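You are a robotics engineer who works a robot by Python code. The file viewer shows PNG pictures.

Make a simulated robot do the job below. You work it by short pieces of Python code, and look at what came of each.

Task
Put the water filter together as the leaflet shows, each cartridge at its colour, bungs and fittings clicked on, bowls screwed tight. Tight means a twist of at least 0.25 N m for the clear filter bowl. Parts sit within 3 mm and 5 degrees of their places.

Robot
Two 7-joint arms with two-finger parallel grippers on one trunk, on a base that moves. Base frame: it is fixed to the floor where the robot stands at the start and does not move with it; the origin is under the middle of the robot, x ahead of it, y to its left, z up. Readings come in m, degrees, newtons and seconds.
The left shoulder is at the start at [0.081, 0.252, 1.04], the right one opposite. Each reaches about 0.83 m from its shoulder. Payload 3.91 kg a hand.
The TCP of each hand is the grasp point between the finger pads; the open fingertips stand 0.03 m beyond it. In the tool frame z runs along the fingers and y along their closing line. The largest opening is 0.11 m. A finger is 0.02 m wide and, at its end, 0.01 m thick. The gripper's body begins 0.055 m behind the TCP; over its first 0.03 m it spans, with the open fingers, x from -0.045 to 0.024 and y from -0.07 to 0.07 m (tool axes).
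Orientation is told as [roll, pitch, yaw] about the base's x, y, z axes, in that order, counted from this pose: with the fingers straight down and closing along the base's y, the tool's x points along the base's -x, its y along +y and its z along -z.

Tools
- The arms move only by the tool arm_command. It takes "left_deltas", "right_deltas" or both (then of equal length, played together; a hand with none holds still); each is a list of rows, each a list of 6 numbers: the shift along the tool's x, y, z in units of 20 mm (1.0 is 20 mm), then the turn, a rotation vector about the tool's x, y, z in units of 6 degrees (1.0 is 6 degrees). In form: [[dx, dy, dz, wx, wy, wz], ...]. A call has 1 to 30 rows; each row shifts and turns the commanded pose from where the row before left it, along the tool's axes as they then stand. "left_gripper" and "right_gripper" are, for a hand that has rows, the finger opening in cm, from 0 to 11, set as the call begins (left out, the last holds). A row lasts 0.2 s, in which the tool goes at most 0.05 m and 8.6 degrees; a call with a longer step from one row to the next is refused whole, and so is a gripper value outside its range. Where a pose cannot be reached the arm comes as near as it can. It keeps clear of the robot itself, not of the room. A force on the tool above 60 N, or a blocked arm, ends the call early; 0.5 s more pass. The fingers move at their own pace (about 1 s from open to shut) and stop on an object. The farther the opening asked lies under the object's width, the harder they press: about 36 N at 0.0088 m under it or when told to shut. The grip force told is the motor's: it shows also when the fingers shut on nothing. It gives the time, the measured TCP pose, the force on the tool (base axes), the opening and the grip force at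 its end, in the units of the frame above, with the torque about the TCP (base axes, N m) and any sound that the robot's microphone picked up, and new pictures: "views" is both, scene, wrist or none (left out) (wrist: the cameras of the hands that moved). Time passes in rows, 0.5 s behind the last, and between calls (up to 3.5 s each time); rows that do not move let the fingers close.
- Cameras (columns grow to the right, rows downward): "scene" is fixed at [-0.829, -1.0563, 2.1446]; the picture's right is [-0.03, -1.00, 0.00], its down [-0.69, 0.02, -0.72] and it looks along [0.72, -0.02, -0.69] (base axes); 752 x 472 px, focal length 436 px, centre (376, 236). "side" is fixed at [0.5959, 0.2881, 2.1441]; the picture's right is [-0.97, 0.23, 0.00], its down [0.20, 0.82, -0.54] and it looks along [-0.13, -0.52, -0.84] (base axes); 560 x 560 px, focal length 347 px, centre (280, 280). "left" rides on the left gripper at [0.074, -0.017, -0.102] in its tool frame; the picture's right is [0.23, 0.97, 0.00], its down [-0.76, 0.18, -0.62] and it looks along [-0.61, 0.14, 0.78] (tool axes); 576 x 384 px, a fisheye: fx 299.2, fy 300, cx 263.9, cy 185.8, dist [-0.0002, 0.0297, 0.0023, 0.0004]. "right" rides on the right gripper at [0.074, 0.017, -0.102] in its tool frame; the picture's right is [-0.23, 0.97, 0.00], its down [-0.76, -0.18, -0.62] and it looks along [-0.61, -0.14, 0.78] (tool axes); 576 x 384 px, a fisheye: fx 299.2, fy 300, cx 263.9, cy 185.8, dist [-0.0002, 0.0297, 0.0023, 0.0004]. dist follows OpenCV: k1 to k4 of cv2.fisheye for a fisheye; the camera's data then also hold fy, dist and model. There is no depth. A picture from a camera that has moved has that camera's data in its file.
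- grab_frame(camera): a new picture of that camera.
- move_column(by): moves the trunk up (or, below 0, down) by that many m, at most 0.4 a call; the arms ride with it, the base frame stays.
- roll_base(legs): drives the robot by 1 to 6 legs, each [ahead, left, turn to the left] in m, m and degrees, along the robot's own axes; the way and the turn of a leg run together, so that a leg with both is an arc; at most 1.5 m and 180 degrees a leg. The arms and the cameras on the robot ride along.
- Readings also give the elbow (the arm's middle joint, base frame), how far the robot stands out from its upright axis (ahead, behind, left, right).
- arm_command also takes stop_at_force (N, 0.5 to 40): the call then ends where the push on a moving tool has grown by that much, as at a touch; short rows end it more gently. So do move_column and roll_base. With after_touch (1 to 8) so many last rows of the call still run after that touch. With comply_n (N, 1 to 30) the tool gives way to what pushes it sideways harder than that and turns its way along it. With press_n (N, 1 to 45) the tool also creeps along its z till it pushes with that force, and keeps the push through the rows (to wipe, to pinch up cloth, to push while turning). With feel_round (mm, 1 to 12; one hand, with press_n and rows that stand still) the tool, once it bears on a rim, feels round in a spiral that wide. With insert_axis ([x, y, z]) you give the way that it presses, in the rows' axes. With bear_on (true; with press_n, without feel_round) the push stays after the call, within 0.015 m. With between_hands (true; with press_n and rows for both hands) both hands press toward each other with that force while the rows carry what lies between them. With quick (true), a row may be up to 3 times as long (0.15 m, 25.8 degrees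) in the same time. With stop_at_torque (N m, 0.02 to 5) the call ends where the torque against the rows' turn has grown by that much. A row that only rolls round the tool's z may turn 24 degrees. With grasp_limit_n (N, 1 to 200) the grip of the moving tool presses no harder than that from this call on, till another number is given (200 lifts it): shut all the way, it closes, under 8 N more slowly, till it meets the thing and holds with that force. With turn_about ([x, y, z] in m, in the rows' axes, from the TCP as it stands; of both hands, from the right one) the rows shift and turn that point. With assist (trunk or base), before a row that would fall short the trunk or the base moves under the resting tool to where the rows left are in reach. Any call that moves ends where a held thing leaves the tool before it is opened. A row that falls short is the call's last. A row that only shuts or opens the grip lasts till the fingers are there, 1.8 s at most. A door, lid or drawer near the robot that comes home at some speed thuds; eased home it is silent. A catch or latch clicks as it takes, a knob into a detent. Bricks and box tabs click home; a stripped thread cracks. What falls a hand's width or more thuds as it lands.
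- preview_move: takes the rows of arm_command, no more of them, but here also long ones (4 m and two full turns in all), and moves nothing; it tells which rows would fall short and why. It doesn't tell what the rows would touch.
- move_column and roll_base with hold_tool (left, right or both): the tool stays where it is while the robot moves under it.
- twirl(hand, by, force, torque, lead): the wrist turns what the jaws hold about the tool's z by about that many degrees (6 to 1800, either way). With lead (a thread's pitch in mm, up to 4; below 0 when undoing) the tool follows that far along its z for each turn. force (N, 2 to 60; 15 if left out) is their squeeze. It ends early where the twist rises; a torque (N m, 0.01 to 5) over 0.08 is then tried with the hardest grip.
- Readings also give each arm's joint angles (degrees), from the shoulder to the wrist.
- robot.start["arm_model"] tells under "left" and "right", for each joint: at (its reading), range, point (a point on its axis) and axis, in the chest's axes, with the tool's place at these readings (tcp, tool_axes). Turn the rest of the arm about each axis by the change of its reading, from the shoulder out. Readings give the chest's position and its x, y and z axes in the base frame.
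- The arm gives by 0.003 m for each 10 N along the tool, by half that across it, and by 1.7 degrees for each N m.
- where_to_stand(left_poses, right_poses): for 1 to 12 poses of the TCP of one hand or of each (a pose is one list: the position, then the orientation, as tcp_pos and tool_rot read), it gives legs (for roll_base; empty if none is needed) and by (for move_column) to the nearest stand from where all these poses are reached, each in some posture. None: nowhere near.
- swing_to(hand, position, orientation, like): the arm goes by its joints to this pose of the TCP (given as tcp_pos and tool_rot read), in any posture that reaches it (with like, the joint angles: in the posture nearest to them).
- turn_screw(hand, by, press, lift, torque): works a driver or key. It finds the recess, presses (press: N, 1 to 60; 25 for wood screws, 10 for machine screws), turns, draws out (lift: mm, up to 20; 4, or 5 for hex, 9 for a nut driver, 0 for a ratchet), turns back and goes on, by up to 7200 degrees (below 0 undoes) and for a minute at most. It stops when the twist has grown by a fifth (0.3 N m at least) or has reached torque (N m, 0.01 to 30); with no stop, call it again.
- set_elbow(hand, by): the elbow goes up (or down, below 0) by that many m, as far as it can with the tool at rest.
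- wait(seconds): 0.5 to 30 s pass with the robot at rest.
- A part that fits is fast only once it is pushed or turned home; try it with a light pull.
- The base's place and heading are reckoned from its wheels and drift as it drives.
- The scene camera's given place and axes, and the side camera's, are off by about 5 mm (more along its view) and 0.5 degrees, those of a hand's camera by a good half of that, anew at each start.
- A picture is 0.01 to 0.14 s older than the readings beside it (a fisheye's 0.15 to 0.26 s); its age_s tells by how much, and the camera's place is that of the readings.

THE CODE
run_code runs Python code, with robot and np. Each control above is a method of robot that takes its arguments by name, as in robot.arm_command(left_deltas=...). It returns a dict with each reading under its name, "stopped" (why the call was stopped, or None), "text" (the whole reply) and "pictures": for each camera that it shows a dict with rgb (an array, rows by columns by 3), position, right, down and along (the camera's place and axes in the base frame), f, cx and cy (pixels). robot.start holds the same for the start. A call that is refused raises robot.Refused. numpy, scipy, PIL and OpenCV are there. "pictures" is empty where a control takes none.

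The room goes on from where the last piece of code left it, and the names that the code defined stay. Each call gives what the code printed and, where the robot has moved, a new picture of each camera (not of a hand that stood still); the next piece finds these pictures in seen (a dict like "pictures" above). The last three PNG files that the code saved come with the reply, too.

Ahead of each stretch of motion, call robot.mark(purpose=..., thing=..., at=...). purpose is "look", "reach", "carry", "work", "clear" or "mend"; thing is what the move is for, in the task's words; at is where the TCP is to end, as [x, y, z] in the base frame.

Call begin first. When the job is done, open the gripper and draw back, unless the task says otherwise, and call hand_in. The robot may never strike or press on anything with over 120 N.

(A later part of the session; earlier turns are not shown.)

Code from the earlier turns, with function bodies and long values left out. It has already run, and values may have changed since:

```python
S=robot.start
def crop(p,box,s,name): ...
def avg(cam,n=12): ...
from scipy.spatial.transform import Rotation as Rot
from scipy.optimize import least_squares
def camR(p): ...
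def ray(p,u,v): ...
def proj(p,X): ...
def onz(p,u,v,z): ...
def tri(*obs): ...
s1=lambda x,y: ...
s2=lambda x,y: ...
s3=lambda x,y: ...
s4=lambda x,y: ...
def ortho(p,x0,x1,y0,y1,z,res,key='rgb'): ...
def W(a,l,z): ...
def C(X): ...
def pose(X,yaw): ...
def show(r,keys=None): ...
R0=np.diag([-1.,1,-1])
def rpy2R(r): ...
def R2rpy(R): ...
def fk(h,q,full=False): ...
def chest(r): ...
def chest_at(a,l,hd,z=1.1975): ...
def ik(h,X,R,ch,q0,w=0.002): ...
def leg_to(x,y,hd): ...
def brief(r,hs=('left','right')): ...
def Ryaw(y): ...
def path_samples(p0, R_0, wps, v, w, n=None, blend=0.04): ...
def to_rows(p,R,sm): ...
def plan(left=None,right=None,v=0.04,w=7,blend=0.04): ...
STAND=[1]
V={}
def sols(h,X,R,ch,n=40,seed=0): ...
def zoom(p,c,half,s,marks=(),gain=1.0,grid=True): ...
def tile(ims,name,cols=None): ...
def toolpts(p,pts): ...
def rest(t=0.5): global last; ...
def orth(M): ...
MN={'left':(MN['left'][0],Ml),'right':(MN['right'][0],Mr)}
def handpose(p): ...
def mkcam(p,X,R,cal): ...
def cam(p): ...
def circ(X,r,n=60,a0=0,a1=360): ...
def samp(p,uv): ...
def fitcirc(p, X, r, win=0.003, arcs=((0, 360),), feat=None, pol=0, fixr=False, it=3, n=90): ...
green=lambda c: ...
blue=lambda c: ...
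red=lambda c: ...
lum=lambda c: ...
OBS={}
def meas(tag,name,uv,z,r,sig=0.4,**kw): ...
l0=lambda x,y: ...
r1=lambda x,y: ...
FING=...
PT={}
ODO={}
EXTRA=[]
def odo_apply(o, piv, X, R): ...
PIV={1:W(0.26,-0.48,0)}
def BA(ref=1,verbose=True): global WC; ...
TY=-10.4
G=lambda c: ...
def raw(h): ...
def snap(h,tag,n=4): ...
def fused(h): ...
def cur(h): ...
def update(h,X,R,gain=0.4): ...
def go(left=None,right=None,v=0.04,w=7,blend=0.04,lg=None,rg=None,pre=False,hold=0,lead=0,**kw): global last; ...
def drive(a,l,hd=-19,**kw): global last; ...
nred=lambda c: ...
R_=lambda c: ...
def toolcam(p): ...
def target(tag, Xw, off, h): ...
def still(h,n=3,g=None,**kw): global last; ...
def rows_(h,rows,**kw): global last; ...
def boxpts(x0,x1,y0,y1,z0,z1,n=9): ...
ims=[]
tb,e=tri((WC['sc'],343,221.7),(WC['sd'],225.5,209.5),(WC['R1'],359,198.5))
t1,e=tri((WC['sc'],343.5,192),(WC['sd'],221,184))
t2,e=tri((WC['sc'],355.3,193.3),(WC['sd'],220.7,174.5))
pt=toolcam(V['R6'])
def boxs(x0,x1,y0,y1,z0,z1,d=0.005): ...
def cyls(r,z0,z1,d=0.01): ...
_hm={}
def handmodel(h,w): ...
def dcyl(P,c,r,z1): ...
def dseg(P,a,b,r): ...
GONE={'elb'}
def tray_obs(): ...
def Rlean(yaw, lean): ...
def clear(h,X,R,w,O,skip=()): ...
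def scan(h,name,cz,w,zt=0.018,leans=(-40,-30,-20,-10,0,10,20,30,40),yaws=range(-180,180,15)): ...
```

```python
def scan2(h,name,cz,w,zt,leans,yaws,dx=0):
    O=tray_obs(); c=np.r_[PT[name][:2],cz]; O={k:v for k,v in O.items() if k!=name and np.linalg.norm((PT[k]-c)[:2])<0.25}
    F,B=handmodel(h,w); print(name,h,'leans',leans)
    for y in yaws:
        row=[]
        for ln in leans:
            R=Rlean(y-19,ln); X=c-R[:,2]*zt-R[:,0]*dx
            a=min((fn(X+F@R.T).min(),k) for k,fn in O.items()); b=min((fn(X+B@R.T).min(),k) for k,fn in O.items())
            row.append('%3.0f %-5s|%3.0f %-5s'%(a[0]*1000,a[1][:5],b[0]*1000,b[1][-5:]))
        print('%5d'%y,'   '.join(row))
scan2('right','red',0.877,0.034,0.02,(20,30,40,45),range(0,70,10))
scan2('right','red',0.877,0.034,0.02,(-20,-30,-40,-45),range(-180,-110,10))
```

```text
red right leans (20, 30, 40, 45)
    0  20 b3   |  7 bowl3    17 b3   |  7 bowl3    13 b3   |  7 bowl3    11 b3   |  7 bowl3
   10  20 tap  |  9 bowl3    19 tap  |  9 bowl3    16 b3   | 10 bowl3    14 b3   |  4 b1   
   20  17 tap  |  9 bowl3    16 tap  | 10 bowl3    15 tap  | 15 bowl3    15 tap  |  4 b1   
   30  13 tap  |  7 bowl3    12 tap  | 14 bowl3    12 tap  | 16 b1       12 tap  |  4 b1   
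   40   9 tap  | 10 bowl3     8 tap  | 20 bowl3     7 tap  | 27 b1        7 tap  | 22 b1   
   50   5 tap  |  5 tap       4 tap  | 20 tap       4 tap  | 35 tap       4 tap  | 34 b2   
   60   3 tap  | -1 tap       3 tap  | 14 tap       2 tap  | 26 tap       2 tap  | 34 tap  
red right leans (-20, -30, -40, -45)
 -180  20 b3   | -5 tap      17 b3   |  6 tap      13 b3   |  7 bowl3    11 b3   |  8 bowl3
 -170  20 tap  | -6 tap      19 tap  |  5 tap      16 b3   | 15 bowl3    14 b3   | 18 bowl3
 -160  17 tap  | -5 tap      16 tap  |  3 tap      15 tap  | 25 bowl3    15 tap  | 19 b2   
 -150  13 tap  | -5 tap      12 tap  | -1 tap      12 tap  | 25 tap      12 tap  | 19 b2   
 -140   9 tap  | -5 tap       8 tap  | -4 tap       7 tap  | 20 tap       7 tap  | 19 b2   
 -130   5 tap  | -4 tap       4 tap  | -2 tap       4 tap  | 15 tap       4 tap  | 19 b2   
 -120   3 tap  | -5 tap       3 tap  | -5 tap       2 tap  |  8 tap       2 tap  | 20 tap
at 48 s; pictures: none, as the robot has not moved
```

```python
chT=chest_at(0.27,-0.48,-19)
for y,ln in((25,33),(30,33)):
    R=Rlean(y-19,ln); X=np.r_[PT['red'][:2],0.877]-R[:,2]*0.02
    print(y,ln,ik('right',X,R,chT,np.array([100,67,-95,115,-101,77,-139.])),clear('right',X,R,0.034,tray_obs(),skip=('red',)))
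robot.mark(purpose='clear',thing='blue elbow fitting',at=[float(x) for x in W(0.67,0.05,1.08)])
X,R=cur('right')
go(right=[(X+[0,0,0.07],R),(W(0.68,0.25,1.06),Ryaw(-17)),(W(0.67,0.04,1.08),Ryaw(-10))],rg=3.6,lead=2,v=0.04)
p=snap('right','R9')
tile([zoom(p,(470,50),(105,50),7)],'a.png')
```

```text
25 33 (array([  92.577 ,   59.3692,  -92.3475,  113.8992, -127.7658,   50.551 , -138.6307]), np.float64(2.912285066616324e-06), np.float64(0.0019624667431233475)) (0.0135, 'bowl3')
30 33 (array([  93.3072,   60.005 ,  -92.9817,  112.6979, -123.3598,   47.7066, -146.5854]), np.float64(2.590404763583266e-06), np.float64(0.0016401717269632597)) (0.0122, 'tap')
t 51.1 stopped: None base [0.3605, 0.19, -19.3] chest z 1.1986
  right C [0.6699 0.0397 1.0797] rot [0.2, 0.3, -10.1] F [-0.8, -1.3, -0.3] T [0.03, 0.0, -0.01] w 0.036 gf 0.0 q [116.8, 58.1, -81.9, 124.0, -79.5, 99.2, -122.4]
  * right joints allow a turn about the tool's z of [290.0, -50.0]
  * stops so far 1
  err right [-0.1  0.1  0. ] mm [ 0.22  0.32 -0.02]
at 51 s; pictures: scene, right, side, a.png
```

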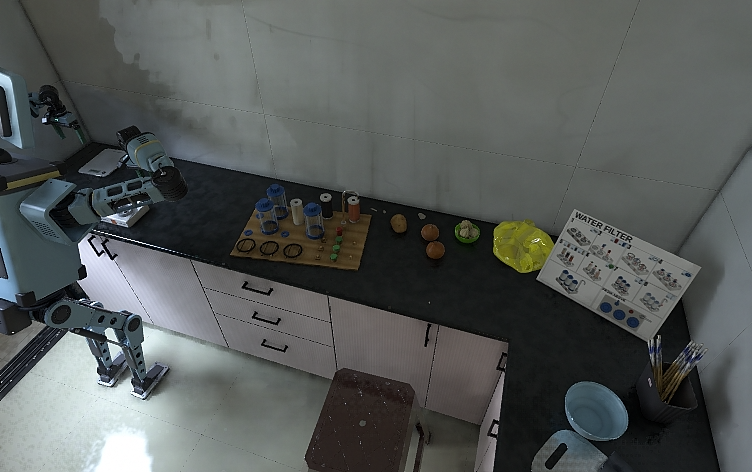

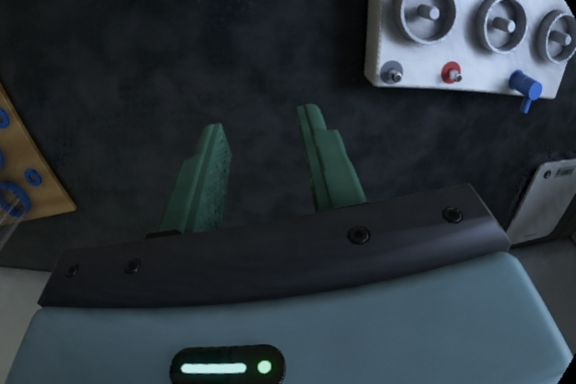

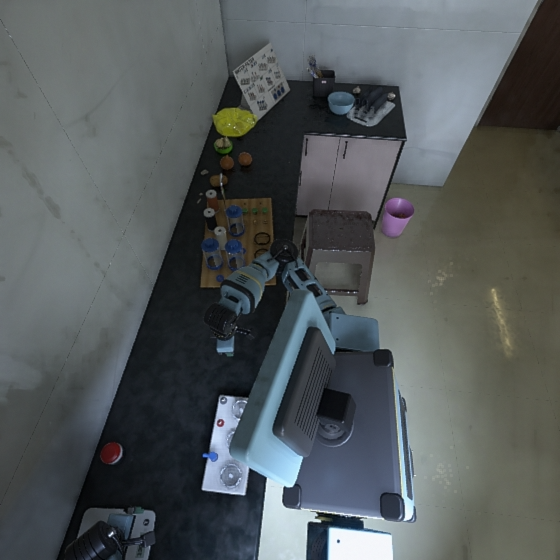

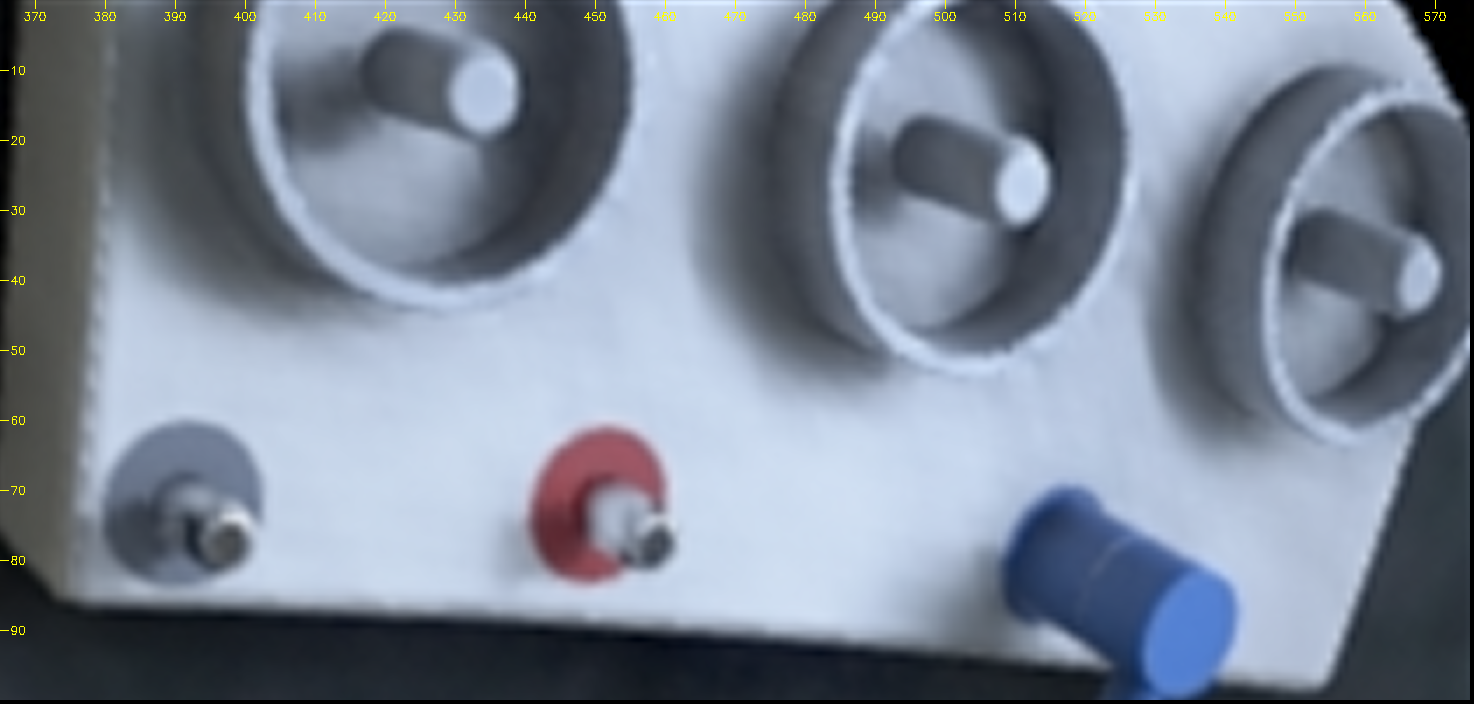

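```python
ims=[meas('R9','sred',(450.5,72),0.888,0.013,win=0.0015,arcs=((105,375),),feat=G,pol=1),
meas('R9','sgrey',(391,71.8),0.888,0.013,win=0.0015,arcs=((95,355),),feat=lum,pol=1),
meas('R7','sred',(100,163),0.888,0.013,win=0.002,arcs=((0,255),),feat=G,pol=1),
meas('R7','sgrey',(32.5,190),0.888,0.013,win=0.002,arcs=((0,240),),feat=lum,pol=1,sig=0.6)]
OBS['R9','p3']=(434.2,13.4,0.5); OBS['R9','p2']=(511.3,25.8,0.5); OBS['R9','p1']=(567.6,39,0.7)
OBS['R9','tred']=(458.4,77.6,0.5); OBS['R9','tgrey']=(397.2,77.6,0.5)
OBS['R9','eltop']=(534.8,90.3,0.6); EXTRA.append(lambda g:(g('eltop')-g('sblue'))[:2]/0.0004); PT['eltop']=PT['sblue']+[0,0,0.035]
OBS['R9','g2']=(33,177,0.8)
tile(ims,'a.png')
BA(verbose=['sblue','sred','sgrey','tblue','eltop','p1','p2','p3','trayFR','r1','g1','red'])
p=WC['R9']; tile([zoom(p,(528,92),22,14,marks=[proj(p,PT['eltop']+[0,0,-0.007]+d*np.array([np.cos(np.radians(-19.8)),np.sin(np.radians(-19.8)),0])) for d in(0.012,0.02,0.03)])],'b.png')
robot.mark(purpose='reach',thing='red cap fitting',at=[float(x) for x in W(0.785,-0.727,0.894)])
drive(0.275,-0.48)
snap('right','R10'); snap('left','L4')
```

```text
R9 sred C [0.6872 0.2481 0.888 ] r 0.0133 med 0.13 n 67
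R9 sgrey C [0.6905 0.1736 0.888 ] r 0.0133 med 0.13 n 65
R7 sred C [0.6866 0.248  0.888 ] r 0.0133 med 0.11 n 63
R7 sgrey C [0.6898 0.1739 0.888 ] r 0.0133 med 0.16 n 60
fingers right [-0.8  0.1 -0.3  0.6  0.   0.4  0.4 -0.8  0.5 -0.3  1.   0.4 -0.8 -0.2  1.4 -1.1 -1.6  0.3]
fingers left [-0.1 -0.1  0.2 -0.4 -0.4  0.3  0.1  0.3]
left shift mm [-0.2  0.1 -1.3] rot deg [-0.08 -0.23 -0.18] sd [0.5 0.4 0.8]
right shift mm [-6.2 -0.7  1.8] rot deg [ 0.05 -0.05 -0.08] sd [0.5 0.3 0.9]
fg [-0.0003 -0.    ] o0 [ 0.0001  0.0058 -0.0009] {2: array([ 0.0019,  0.011 , -0.0039])} cost 46.97110878733025 n 421
big: {}
sblue [0.6866 0.3626 0.8887] [3.7 2.3 1.1]
sred [0.685  0.2581 0.8887] [3.3 2.2 1.1]
sgrey [0.6881 0.1837 0.8887] [3.  2.1 1.1]
tblue [0.6867 0.3626 0.906 ] [3.7 2.3 1.1]
eltop [0.6866 0.3626 0.9236] [3.7 2.3 1.5]
p1 [0.6224 0.4094 0.9124] [4.  2.3 1.2]
p2 [0.621  0.311  0.9124] [3.6 2.2 1.2]
p3 [0.6202 0.2133 0.9124] [3.2 2.1 1.1]
trayFR [ 0.6305 -0.8592  0.8541] [0.8 1.  2. ]
r1 [ 0.6136 -0.3788  0.8648] [1.  0.8 1.3]
g1 [ 0.6899 -0.3449  0.8587] [1.3 1.  1.4]
red [ 0.7957 -0.7221  0.8879] [2.7 0.9 3.4]
leg [-0.002 -0.777  0.3  ]
t 58.1 stopped: None base [0.1016, -0.5316, -19.3] chest z 1.198
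  left C [ 0.8128 -0.1932  1.1014] rot [0.1, 0.3, -19.1] F [0.3, -0.1, -0.5] T [0.0, -0.01, 0.02] w 0.1097 gf 0.0 q [121.6, 44.9, -89.2, 88.0, -82.5, 98.9, -135.8]
  right C [ 0.6601 -0.7217  1.08  ] rot [0.2, 0.3, -10.2] F [0.4, -0.5, -1.1] T [0.04, 0.01, 0.04] w 0.036 gf 0.0 q [116.9, 58.1, -82.0, 123.9, -79.5, 99.2, -122.3]
  * stops so far 1
at 58 s; pictures: scene, right, left, side, a.png, b.png
```

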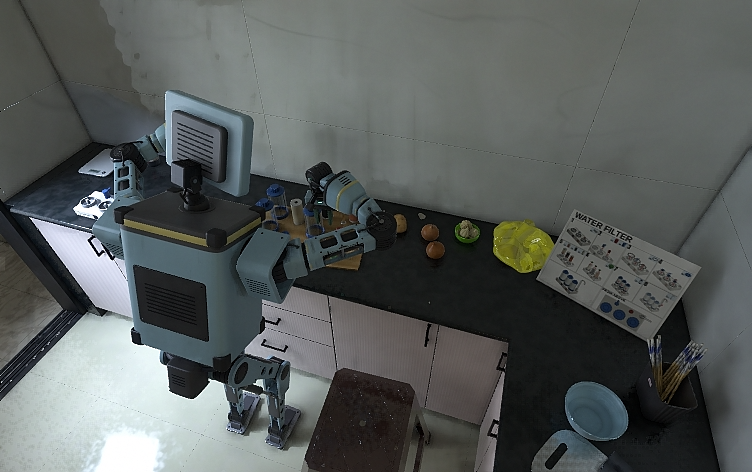

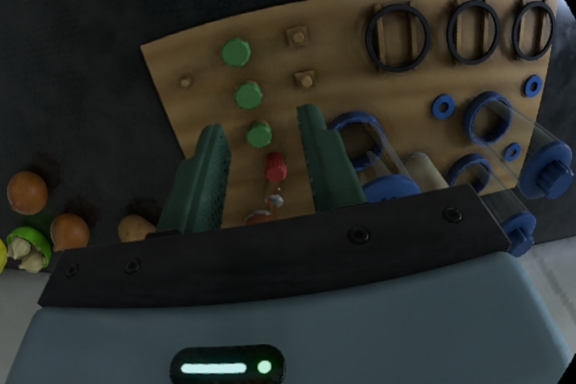

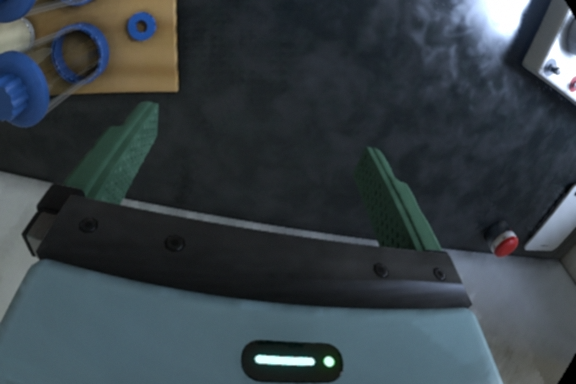

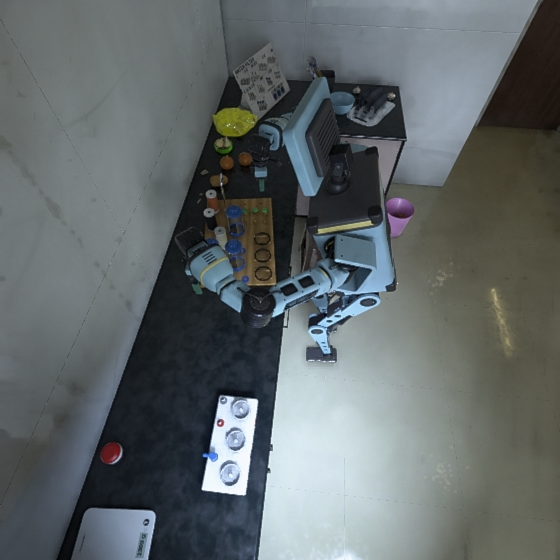

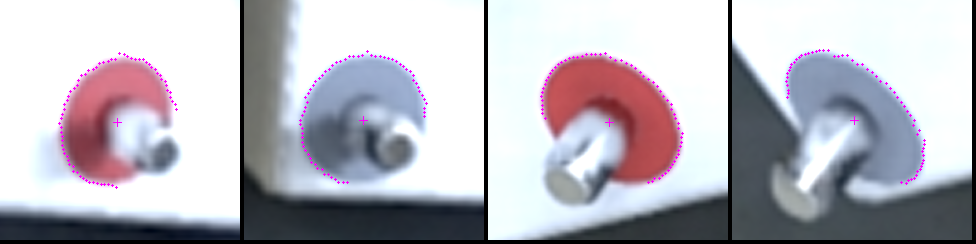

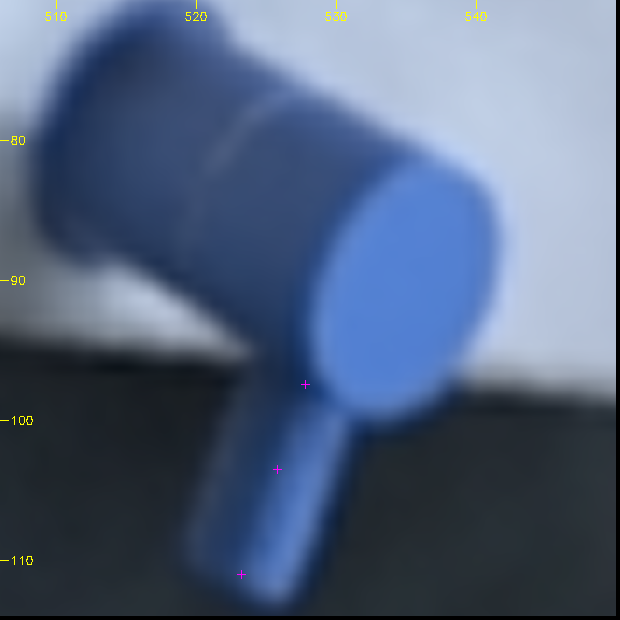

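```python
def toodo(X,st=None):
    st=st or STAND[0]; o=ODO.get(st,np.zeros(3)); Rz=Rot.from_rotvec([0,0,o[2]]).as_matrix(); return PIV[st]+Rz.T@(np.array(X)-[o[0],o[1],0]-PIV[st])
def toworld(X,st=None):
    st=st or STAND[0]; return odo_apply(ODO.get(st,np.zeros(3)),PIV[st],np.array(X),np.eye(3))[0]
def yawodo(y): return y-np.degrees(ODO.get(STAND[0],np.zeros(3))[2])
def reloc(extra=()):
    st=STAND[0]; ob=[(cam(t),n,o) for (t,n),o in OBS.items() if V[t].get('stand')==st and n in PT]+[(cam(t),n,(u,v,2.0)) for t,n,u,v in extra]
    prev=ODO.get(st,ODO.get(st-1,np.zeros(3))).copy()
    def f(x):
        ODO[st]=x; return np.r_[np.concatenate([(proj(p,toodo(PT[n]))-o[:2])/o[2] for p,n,o in ob]),(x-prev)/[0.03,0.03,0.015]]
    s=least_squares(f,prev,loss='soft_l1',x_scale=0.001); ODO[st]=s.x.copy()
    print('ODO',st,s.x.round(4),'res',[(p['tag'],n,(proj(p,toodo(PT[n]))-o[:2]).round(1).tolist()) for p,n,o in ob])
SPEC={'b':dict(r=0.0137,win=0.0012,feat=G,pol=-1),'r':dict(r=0.0395,win=0.002,feat=lum,pol=1),'g':dict(r=0.017,win=0.002,feat=blue,pol=-1,sig=0.6),'x':dict(r=0.005,win=0.0015,feat=lum,pol=-1,sig=0.7)}
def auto(tag,name,**kw):
    p=cam(tag); X=toodo(PT[name],V[tag]['stand']); k={**SPEC.get(name,SPEC.get(name[0],{})),**kw}; return meas(tag,name,proj(p,X),X[2],**k)
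reloc([('R10','b1',236,52),('R10','b2',248,94),('R10','g3',442,106),('R10','g1',533,86),('L4','g2',141,26)])
ims=[auto('R10',n) for n in('b1','b2','b3','x1','x2','r3','r2','g3','g1')]+[auto('L4','g2')]
OBS['R10','trayFR']=(139.8,46.5,0.8); OBS['L4','trayBL']=(178.3,92.5,0.8)
tile(ims,'a.png',5)
reloc()
p=cam('R10')
tile([zoom(p,(272,185),(40,45),10,gain=2,marks=[proj(p,circ(toodo(PT['red']),0.011,30)),proj(p,circ(toodo(PT['tap']),0.011,30))])],'b.png')
```

```text
ODO 3 [-0.0065  0.0012 -0.0034] res [('R10', 'b1', [0.0, -0.8]), ('R10', 'b2', [-0.1, 1.1]), ('R10', 'g3', [0.2, -0.4]), ('R10', 'g1', [-1.0, -0.4]), ('L4', 'g2', [0.4, 0.3])]
R10 b1 C [ 0.6585 -0.7486  0.879 ] r 0.0140 med 0.34 n 90
R10 b2 C [ 0.7075 -0.7412  0.879 ] r 0.0140 med 0.39 n 87
R10 b3 C [ 0.7579 -0.7335  0.879 ] r 0.0139 med 0.31 n 90
R10 x1 C [ 0.649  -0.6848  0.8702] r 0.0053 med 0.22 n 90
R10 x2 C [ 0.6982 -0.6776  0.8702] r 0.0057 med 0.25 n 90
R10 r3 C [ 0.6504 -0.5735  0.8648] r 0.0397 med 0.24 n 78
R10 r2 C [ 0.6353 -0.4742  0.8648] r 0.0401 med 0.33 n 68
R10 g3 C [ 0.735  -0.4953  0.8587] r 0.0173 med 0.28 n 90
R10 g1 C [ 0.6963 -0.3398  0.8587] r 0.0170 med 0.45 n 90
L4 g2 C [ 0.8075 -0.3375  0.8587] r 0.0174 med 0.31 n 90
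ODO 3 [-0.0071  0.0019 -0.0054] res [('R10', 'b1', [0.3, 0.2]), ('R10', 'b2', [0.2, 0.3]), ('R10', 'b3', [-0.2, -1.0]), ('R10', 'x1', [0.3, 0.1]), ('R10', 'x2', [0.5, 0.2]), ('R10', 'r3', [-0.7, -0.0]), ('R10', 'r2', [-1.0, -0.2]), ('R10', 'g3', [-0.6, -0.3]), ('R10', 'g1', [-1.0, 0.0]), ('L4', 'g2', [0.7, 0.7]), ('R10', 'trayFR', [1.4, -1.2]), ('L4', 'trayBL', [-0.1, -0.7])]
at 58 s; pictures: a.png, b.png
```

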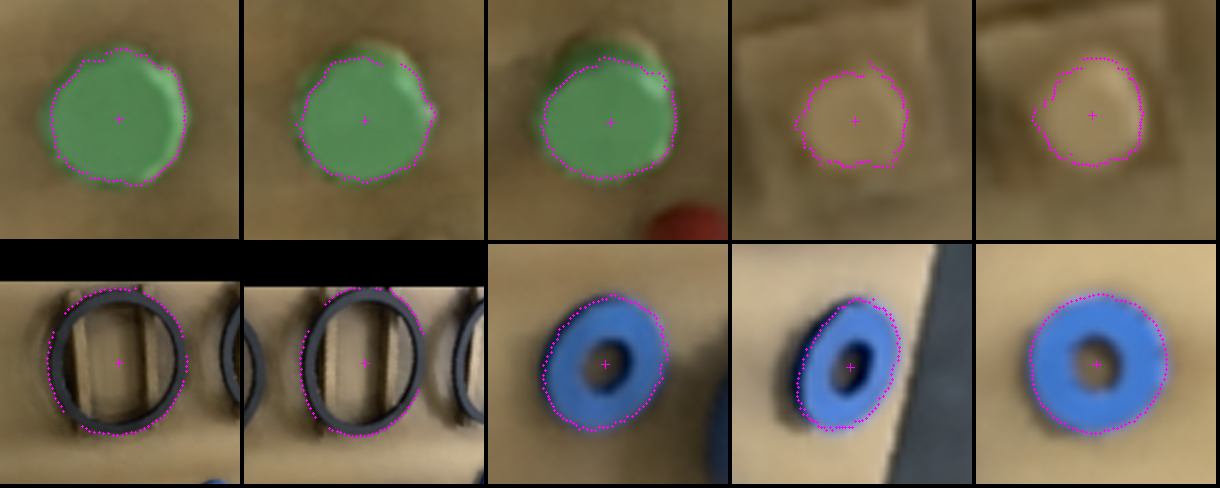

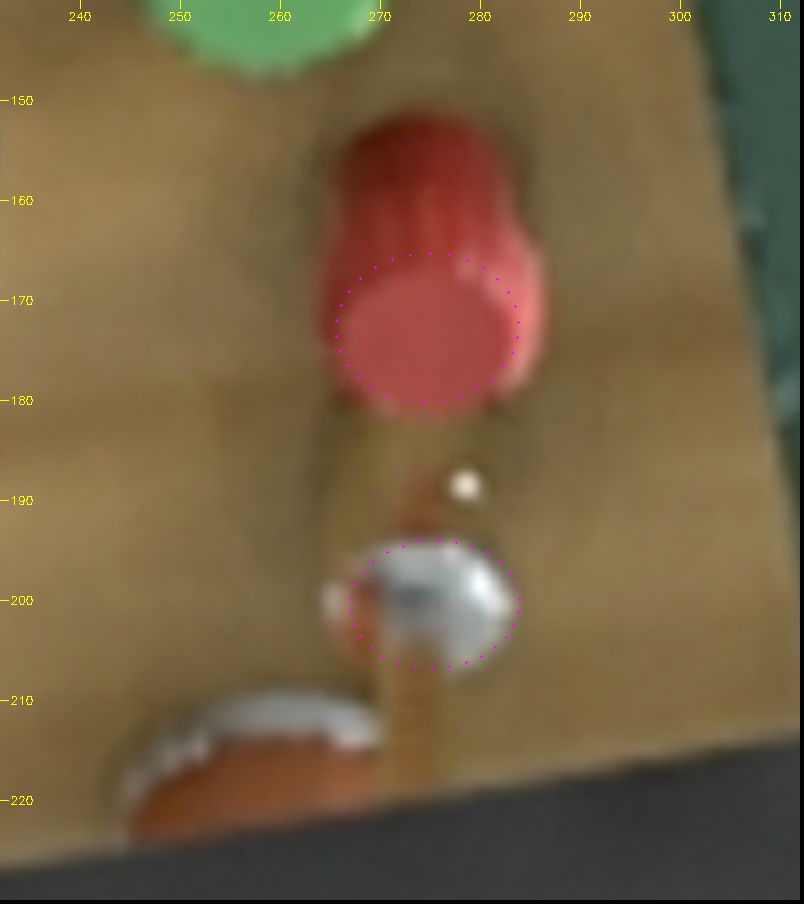

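```python
OBS['R10','red']=(274.5,174.3,0.5); OBS['R10','tap']=(274.3,200.5,0.6); OBS['R1','tap']=(359,198.5,0.6); OBS['sc','tap']=(343,221.7,0.8)
p=cam('R10'); rb=onz(p,274,151,0.854); d=(rb-p['position'])[:2]; d/=np.linalg.norm(d); print('bottom centre',C(np.r_[rb[:2]+d*0.0115,0.854]),'top',C(onz(p,274.5,174.3,0.888)))
def pathclear(h,wps,w,skip=(),O=None,v=0.015):
    O=O or tray_obs(); p0,R_0=cur(h); n=path_samples(p0,R_0,wps,v,3); res=[]
    for X,R in path_samples(p0,R_0,wps,v,3,n,0.02): res.append(clear(h,toworld(X),R,w,O,skip))
    return min(res),res[-1]
Xr=onz(p,274.5,174.3,0.888); Xr[2]=0.877
Rr=Rlean(6,33); Gr=Xr-Rr[:,2]*0.02
Rw=[(Gr-Rr[:,2]*0.045+[0,0,0.05],Rr),(Gr-Rr[:,2]*0.04,Rr)]
Xl=toodo(PT['r1']); Xl[2]=0.96
Lw=[(W(0.65,-0.32,1.06),Ryaw(-13)),(Xl,Ryaw(yawodo(TY)))]
print(pathclear('right',Rw+[(Gr,Rr)],0.038,skip=('red',)),pathclear('left',Lw,0.11))
r=go(left=Lw,right=Rw,pre=True,v=0.03,w=6,blend=0.02)
```

```text
bottom centre [ 0.8059 -0.718   0.854 ] top [ 0.8065 -0.7191  0.888 ]
((0.0124, 'tap'), (0.0124, 'tap')) ((0.0439, 'bowl1'), (0.0439, 'bowl1'))
13 rows: every row is in reach
at 58 s; pictures: scene, side
```

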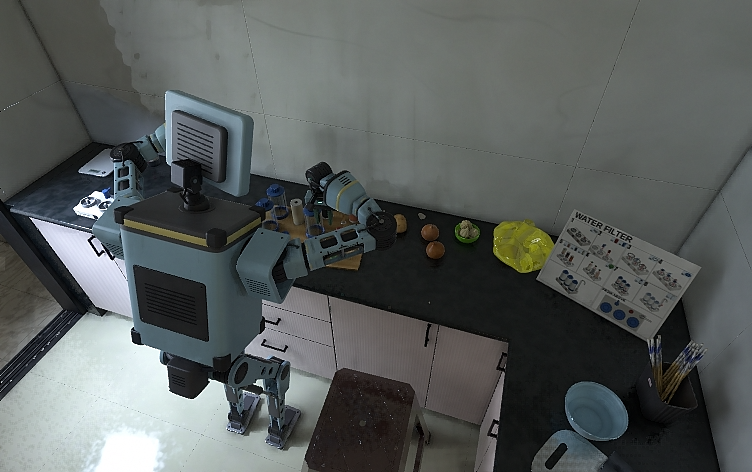

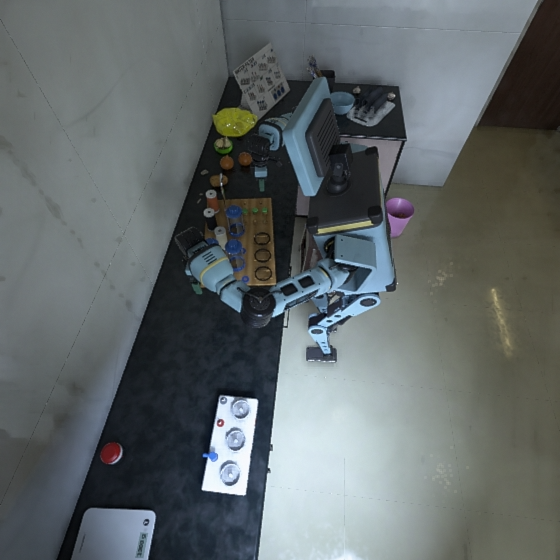

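```python
go(left=Lw,right=Rw,v=0.03,w=6,blend=0.02,lg=9.0,rg=4.0)
pr=snap('right','R11'); pl=snap('left','L5')
ims=[zoom(pr,(262,120),(75,75),5,gain=2,marks=[proj(pr,circ(np.r_[Xr[:2],z],r_,30)) for z,r_ in((0.888,0.011),(0.854,0.0115))]),
 zoom(pl,(262,75),(95,75),5,gain=1.3,marks=[proj(pl,circ(toodo(PT['r1']),r_,60)) for r_ in(0.0385,0.0335)])]
tile(ims,'a.png')
```

```text
t 61.1 stopped: None base [0.1016, -0.5314, -19.3] chest z 1.1966
  left C [ 0.62   -0.3759  0.9589] rot [-0.2, -0.1, -10.1] F [0.7, -0.6, 0.1] T [0.01, -0.01, 0.03] w 0.0901 gf 0.0 q [110.1, 31.4, -97.1, 126.7, -95.2, 84.2, -75.2]
  right C [ 0.7774 -0.7322  0.9274] rot [-0.2, -32.8, 5.8] F [-0.6, 0.2, 0.2] T [0.0, -0.03, -0.02] w 0.0401 gf 0.2 q [94.4, 63.6, -89.1, 117.5, -122.6, 53.6, -142.5]
  * left joints allow a turn about the tool's z of [90.0, -250.0]
  * right joints allow a turn about the tool's z of [360.0, -30.0]
  * stops so far 1
  err left [-0.1  0.8 -1.4] mm [-0.24 -0.05 -0.03]
  err right [ 0.3  0.8 -0.3] mm [-0.11  0.24 -0.21]
at 61 s; pictures: scene, right, left, side, a.png
```

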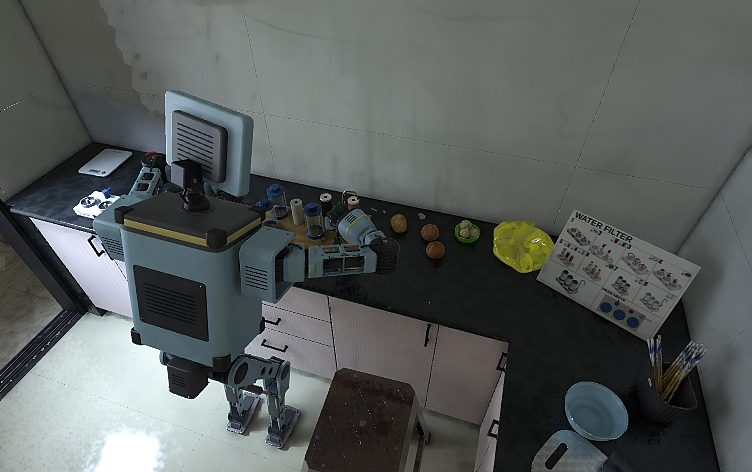

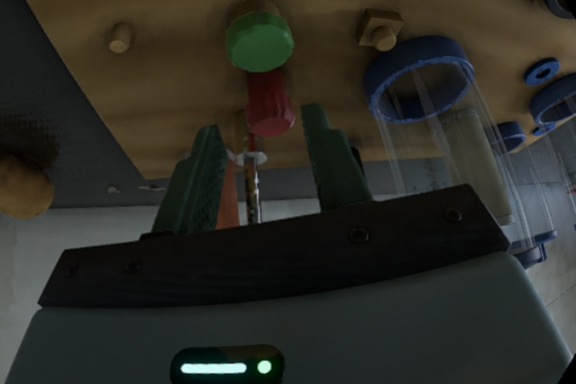

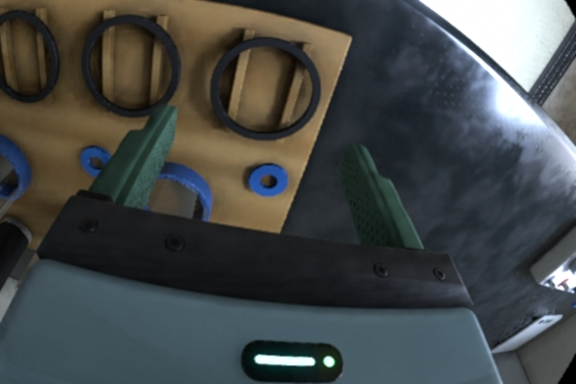

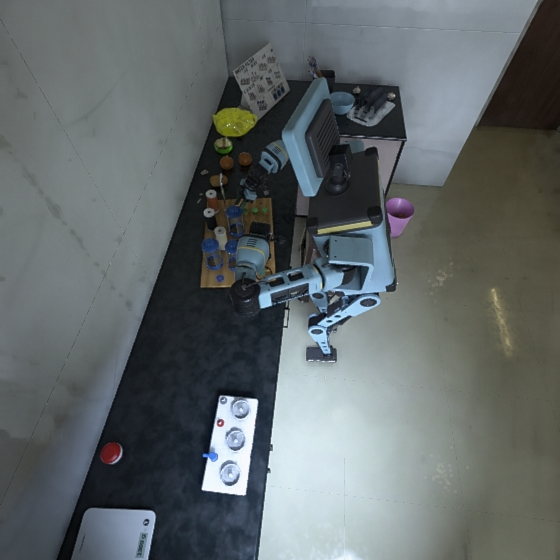

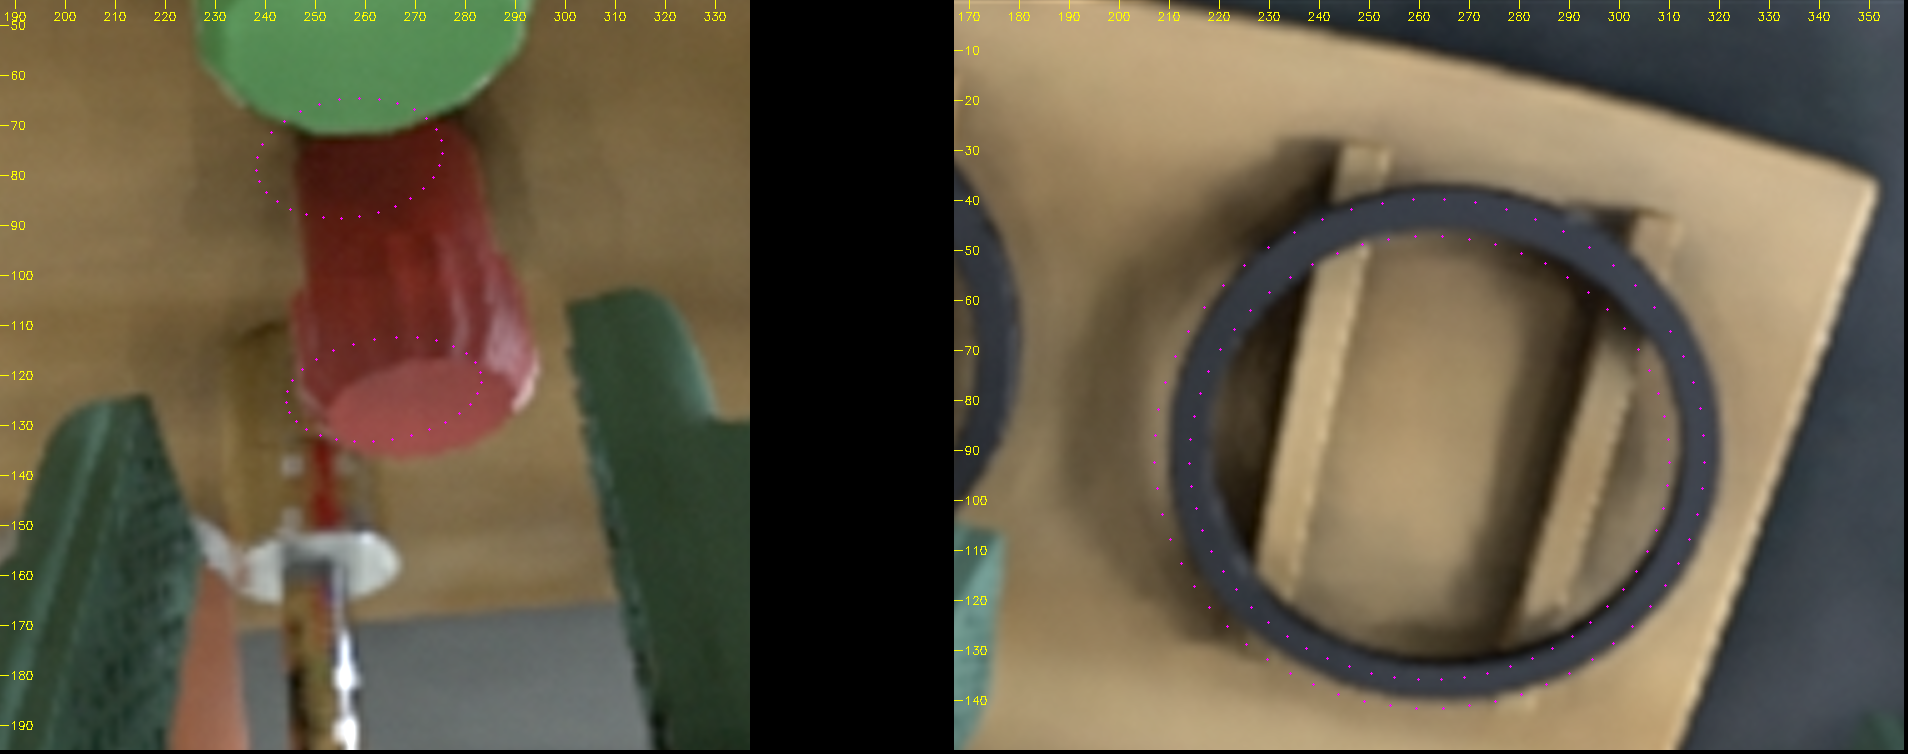

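```python
for t in('R10','L4'):
    p=V[t]; print(t,p['R'].T@(p['position']-p['tcp'])); p['stand']=-3
PIV[-3]=PIV[3].copy(); ODO[-3]=ODO[3].copy()
OBS['R11','red']=(271,126.6,0.6); OBS['R11','tap']=(250.5,158.5,0.7)
reloc([('L5','r1',265.5,88),('L5','g1',268,179)])
ims=[auto('R11','b3',win=0.002),auto('R11','x3' if 'x3' in PT else 'g3',win=0.003),auto('L5','r1',win=0.003),auto('L5','r2',win=0.003,arcs=((70,330),)),auto('L5','r3',win=0.003,arcs=((10,190),)),auto('L5','g1',win=0.003)]
OBS['L5','trayFL']=(351.7,36.3,0.8); OBS['R11','pe']=(118.5,45.5,1.0)
FING['left']+=[(0.0901,1,-1,177.5,107)]
del OBS['L5','r3']
tile(ims,'a.png',6)
BA(verbose=['red','tap','b3','r1','r2','g1','trayFL','bowl3'])
```

```text
R10 [ 0.072   0.0155 -0.1022]
L4 [ 0.0751 -0.0175 -0.1009]
ODO 3 [-0.0025  0.0105 -0.0315] res [('R11', 'red', [-0.6, -0.4]), ('R11', 'tap', [3.4, 0.2]), ('L5', 'r1', [-2.2, 1.1]), ('L5', 'g1', [1.8, 0.8])]
R11 b3 C [ 0.7609 -0.7302  0.879 ] r 0.0131 med 0.13 n 77
R11 g3 C [ 0.7356 -0.4939  0.8587] r 0.0203 med 0.66 n 90
L5 r1 C [ 0.6181 -0.3752  0.8648] r 0.0389 med 0.18 n 76
L5 r2 C [ 0.6334 -0.4733  0.8648] r 0.0394 med 0.23 n 59
L5 r3 C [ 0.6475 -0.5694  0.8648] r 0.0382 med 0.13 n 45
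L5 g1 C [ 0.6933 -0.3416  0.8587] r 0.0169 med 0.18 n 90
fingers right [-0.7  0.2 -0.4  0.6  0.1  0.5  0.4 -0.8  0.5 -0.3  1.   0.4 -0.8 -0.1  1.4 -1.1 -1.6  0.4]
fingers left [-0.1  0.1  0.3 -0.4 -0.7  0.4 -0.   0.2  0.1 -0.8]
left shift mm [-0.   0.  -1.7] rot deg [-0.04 -0.24 -0.18] sd [0.5 0.4 0.9]
right shift mm [-6.3 -0.7  1.5] rot deg [ 0.04 -0.04 -0.06] sd [0.5 0.3 0.9]
fg [-0.0003 -0.0004] o0 [ 0.0002  0.0059 -0.0006] {-3: array([-0.0068,  0.0019, -0.0052]), 2: array([ 0.002 ,  0.0112, -0.0043]), 3: array([-0.006 ,  0.0035, -0.0147])} cost 60.84618402366968 n 503
big: {}
red [ 0.7946 -0.7223  0.8906] [1.5 0.7 1.4]
tap [ 0.8386 -0.7253  0.8893] [1.8 0.8 1.5]
b3 [ 0.7484 -0.7367  0.8802] [1.1 0.6 1.3]
r1 [ 0.6137 -0.3786  0.8649] [0.9 0.7 1.1]
r2 [ 0.6279 -0.4778  0.8649] [0.8 0.8 1.1]
g1 [ 0.6898 -0.3452  0.8589] [1.1 0.9 1.1]
trayFL [ 0.5541 -0.3368  0.8544] [1.2 1.1 1.9]
bowl3 [ 0.7714 -0.6195  1.0139] [1.6 1.5 2.3]
at 61 s; pictures: a.png
```

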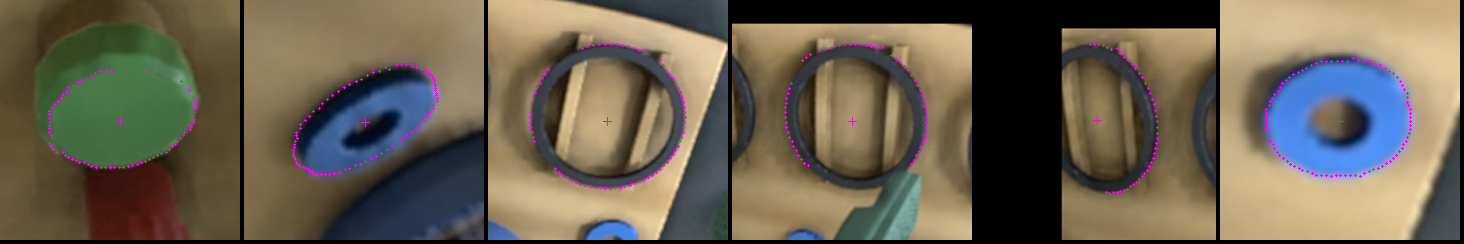

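```python
del OBS['R11','g3']
def here(tag,X):
    # world point X, as placed by the fit in view tag, in the frame of my running estimate (the hand has not moved since the view)
    c=WC[tag]; X0,R_0=cur(c['hand']); return X0+R_0@(c['R'].T@(np.array(X)-c['tcp']))
Xr=here('R11',PT['red']); print(C(Xr)); Xr[2]-=0.012
Gr=Xr-Rr[:,2]*0.02
Xl=here('L5',PT['r1']); print(C(Xl)); Xl[2]+=0.0255
Rl=Ryaw(yawodo(TY))
print(pathclear('right',[(Gr,Rr)],0.04,skip=('red',)),pathclear('left',[(Xl,Rl)],0.09,skip=('r1',)))
go(left=[(Xl+[0,0,0.025],Rl),(Xl,Rl)],right=[(Gr-Rr[:,2]*0.02,Rr),(Gr,Rr)],v=0.015,blend=0.01,stop_at_force=6)
pr=snap('right','R12'); pl=snap('left','L6')
tile([zoom(pr,(262,140),(75,75),5,gain=2),zoom(pl,(262,130),(115,80),5,gain=1.3)],'a.png')
```

```text
[ 0.8056 -0.7159  0.891 ]
[ 0.6186 -0.3753  0.8646]
((0.0124, 'tap'), (0.0124, 'tap')) ((0.0047, 'r2'), (0.0048, 'r2'))
t 64.3 stopped: None base [0.1016, -0.5314, -19.3] chest z 1.1968
  left C [ 0.6181 -0.3768  0.8896] rot [-0.2, 0.0, -9.7] F [0.1, -0.5, -0.2] T [0.03, 0.01, 0.0] w 0.0901 gf 0.0 q [103.6, 30.5, -103.8, 123.9, -105.4, 79.0, -74.7]
  right C [ 0.796  -0.7201  0.8966] rot [-0.1, -32.8, 5.8] F [0.1, 0.0, 0.5] T [0.0, -0.01, 0.06] w 0.0401 gf 0.0 q [91.6, 58.7, -89.8, 111.7, -125.5, 51.1, -141.9]
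  * left joints allow a turn about the tool's z of [100.0, -260.0]
  * right joints allow a turn about the tool's z of [360.0, -60.0]
  * stops so far 1
  err left [-0.3 -0.7 -0.7] mm [-0.21  0.01 -0.13]
  err right [0.3 0.5 0.6] mm [-0.11  0.28 -0.21]
at 64 s; pictures: scene, right, left, side
```

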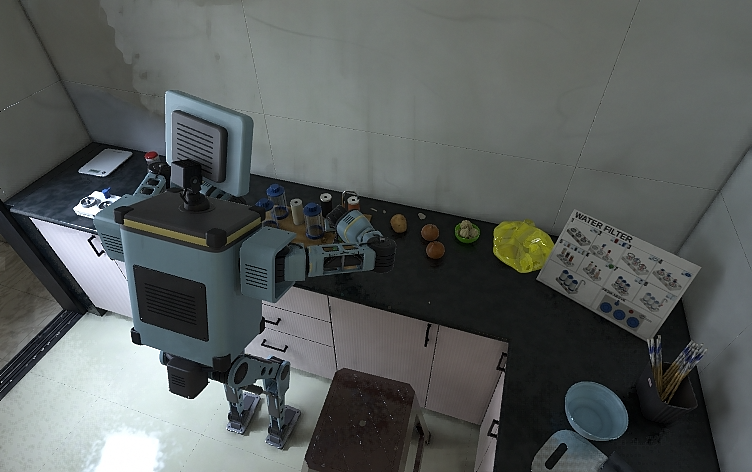

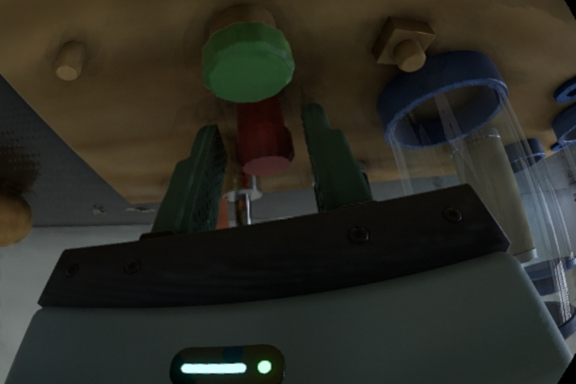

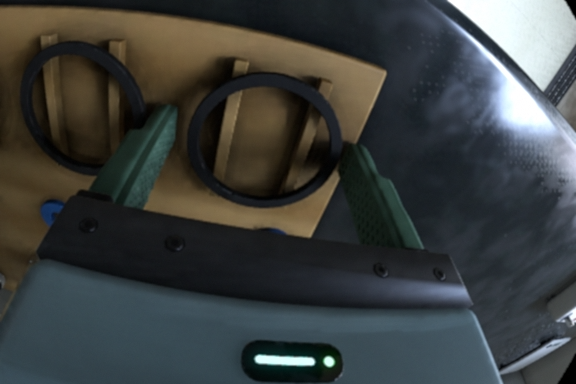

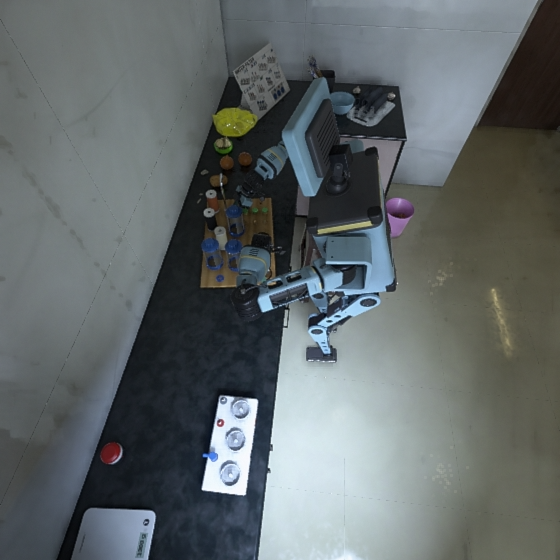

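```python
ims=[auto('L6','r1',win=0.003,arcs=((-70,70),(110,250))),auto('L6','r2',win=0.003,arcs=((130,330),))]
OBS['L6','trayFL']=(386,69.7,0.8)
f=fitcirc(pr,onz(pr,266,165.5,0.8905),0.0105,win=0.002,feat=G,pol=-1); OBS['R12','red']=(*f['uv'],0.6); print(f['r'],f['uv'])
ims+=[zoom(pr,(262,140),(60,60),5,gain=2.5,marks=[f['pts']])]
tile(ims,'a.png')
BA(verbose=['red','r1'])
for t,n in(('R12','red'),('L6','r1')):
    c=WC[t]; print(n,'in tool',c['R'].T@(PT[n]-c['tcp']))
c=WC['R12']; print('contact in tool',c['R'].T@(PT['red']-[0,0,0.012]-c['tcp']))
```

```text
L6 r1 C [ 0.6202 -0.3747  0.8649] r 0.0398 med 0.18 n 56
L6 r2 C [ 0.6361 -0.4731  0.8649] r 0.0406 med 0.16 n 50
0.011126801600902514 [266.1711 166.234 ]
fingers right [-0.8  0.2 -0.4  0.6  0.1  0.5  0.5 -0.8  0.5 -0.3  1.   0.4 -0.8 -0.1  1.4 -1.1 -1.6  0.4]
fingers left [-0.   0.2  0.3 -0.3 -0.7  0.4 -0.1  0.2  0.1 -0.7]
left shift mm [ 0.1  0.  -1.6] rot deg [-0.01 -0.23 -0.19] sd [0.5 0.4 0.9]
right shift mm [-6.2 -0.7  1.7] rot deg [ 0.08 -0.05 -0.06] sd [0.5 0.3 0.9]
fg [-0.0003 -0.0003] o0 [ 0.      0.0058 -0.0007] {-3: array([-0.0068,  0.002 , -0.0055]), 2: array([ 0.0017,  0.011 , -0.0043]), 3: array([-0.0066,  0.0036, -0.0153])} cost 64.14559027207906 n 521
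big: {}
red [ 0.7941 -0.7224  0.8913] [1.5 0.7 1.3]
r1 [ 0.6138 -0.3788  0.8649] [0.9 0.7 1. ]
red in tool [-0.0067  0.0004  0.0092]
r1 in tool [-0.0022  0.001   0.0246]
contact in tool [-0.0003  0.0004  0.0193]
at 64 s; pictures: a.png
```

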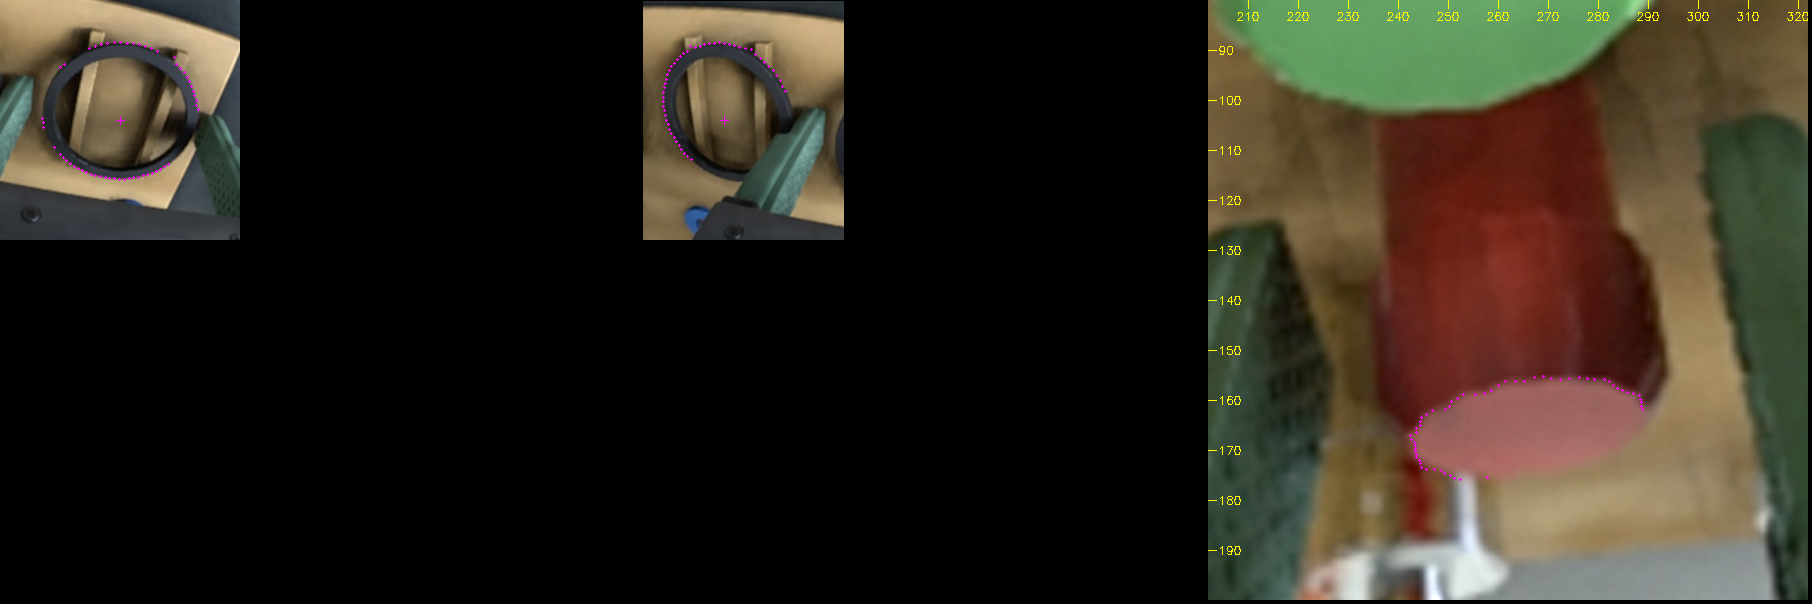

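```python
X,R=cur('right'); go(right=[(X+R@[0,0.001,0.001],R)],rg=0,hold=4)
robot.mark(purpose='reach',thing='O-ring',at=[float(x) for x in cur('left')[0]])
X,R=cur('left'); go(left=[(X+R@[-0.002,0.0008,-0.0005],R)],lg=0,hold=6,grasp_limit_n=12)
pr=snap('right','R13'); pl=snap('left','L7')
tile([zoom(pr,(262,140),(70,70),5,gain=2.5),zoom(pl,(262,135),(105,75),5,gain=1.5)],'a.png')
```

```text
t 65.4 stopped: None base [0.1016, -0.5314, -19.3] chest z 1.1969
  right C [ 0.7954 -0.7189  0.8968] rot [-0.1, -32.7, 6.3] F [0.2, -1.8, 2.3] T [0.0, -0.04, 0.02] w 0.0255 gf 36.6 q [91.5, 58.7, -89.9, 111.7, -125.4, 50.9, -142.4]
  * left_mean force [-0.12, 0.15, -0.03]
  * right_mean force [-0.25, -0.95, 2.24]
  * right joints allow a turn about the tool's z of [360.0, -60.0]
  * stops so far 1
  err right [-0.8  0.1  1.7] mm [-0.1   0.11  0.4 ]
t 66.9 stopped: None base [0.1016, -0.5314, -19.3] chest z 1.1968
  left C [ 0.6204 -0.3745  0.8898] rot [0.2, 0.0, -9.7] F [0.1, -0.5, 0.1] T [-0.02, 0.03, 0.02] w 0.077 gf 10.0 q [103.7, 30.5, -103.7, 123.5, -104.9, 79.3, -75.1]
  * left_mean force [-0.01, 0.26, 0.07]
  * right_mean force [0.2, -0.56, 2.78]
  * left joints allow a turn about the tool's z of [100.0, -260.0]
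  * stops so far 1
  err left [-0.   0.3 -0.2] mm [ 0.27 -0.04 -0.05]
at 67 s; pictures: scene, right, left, side
```

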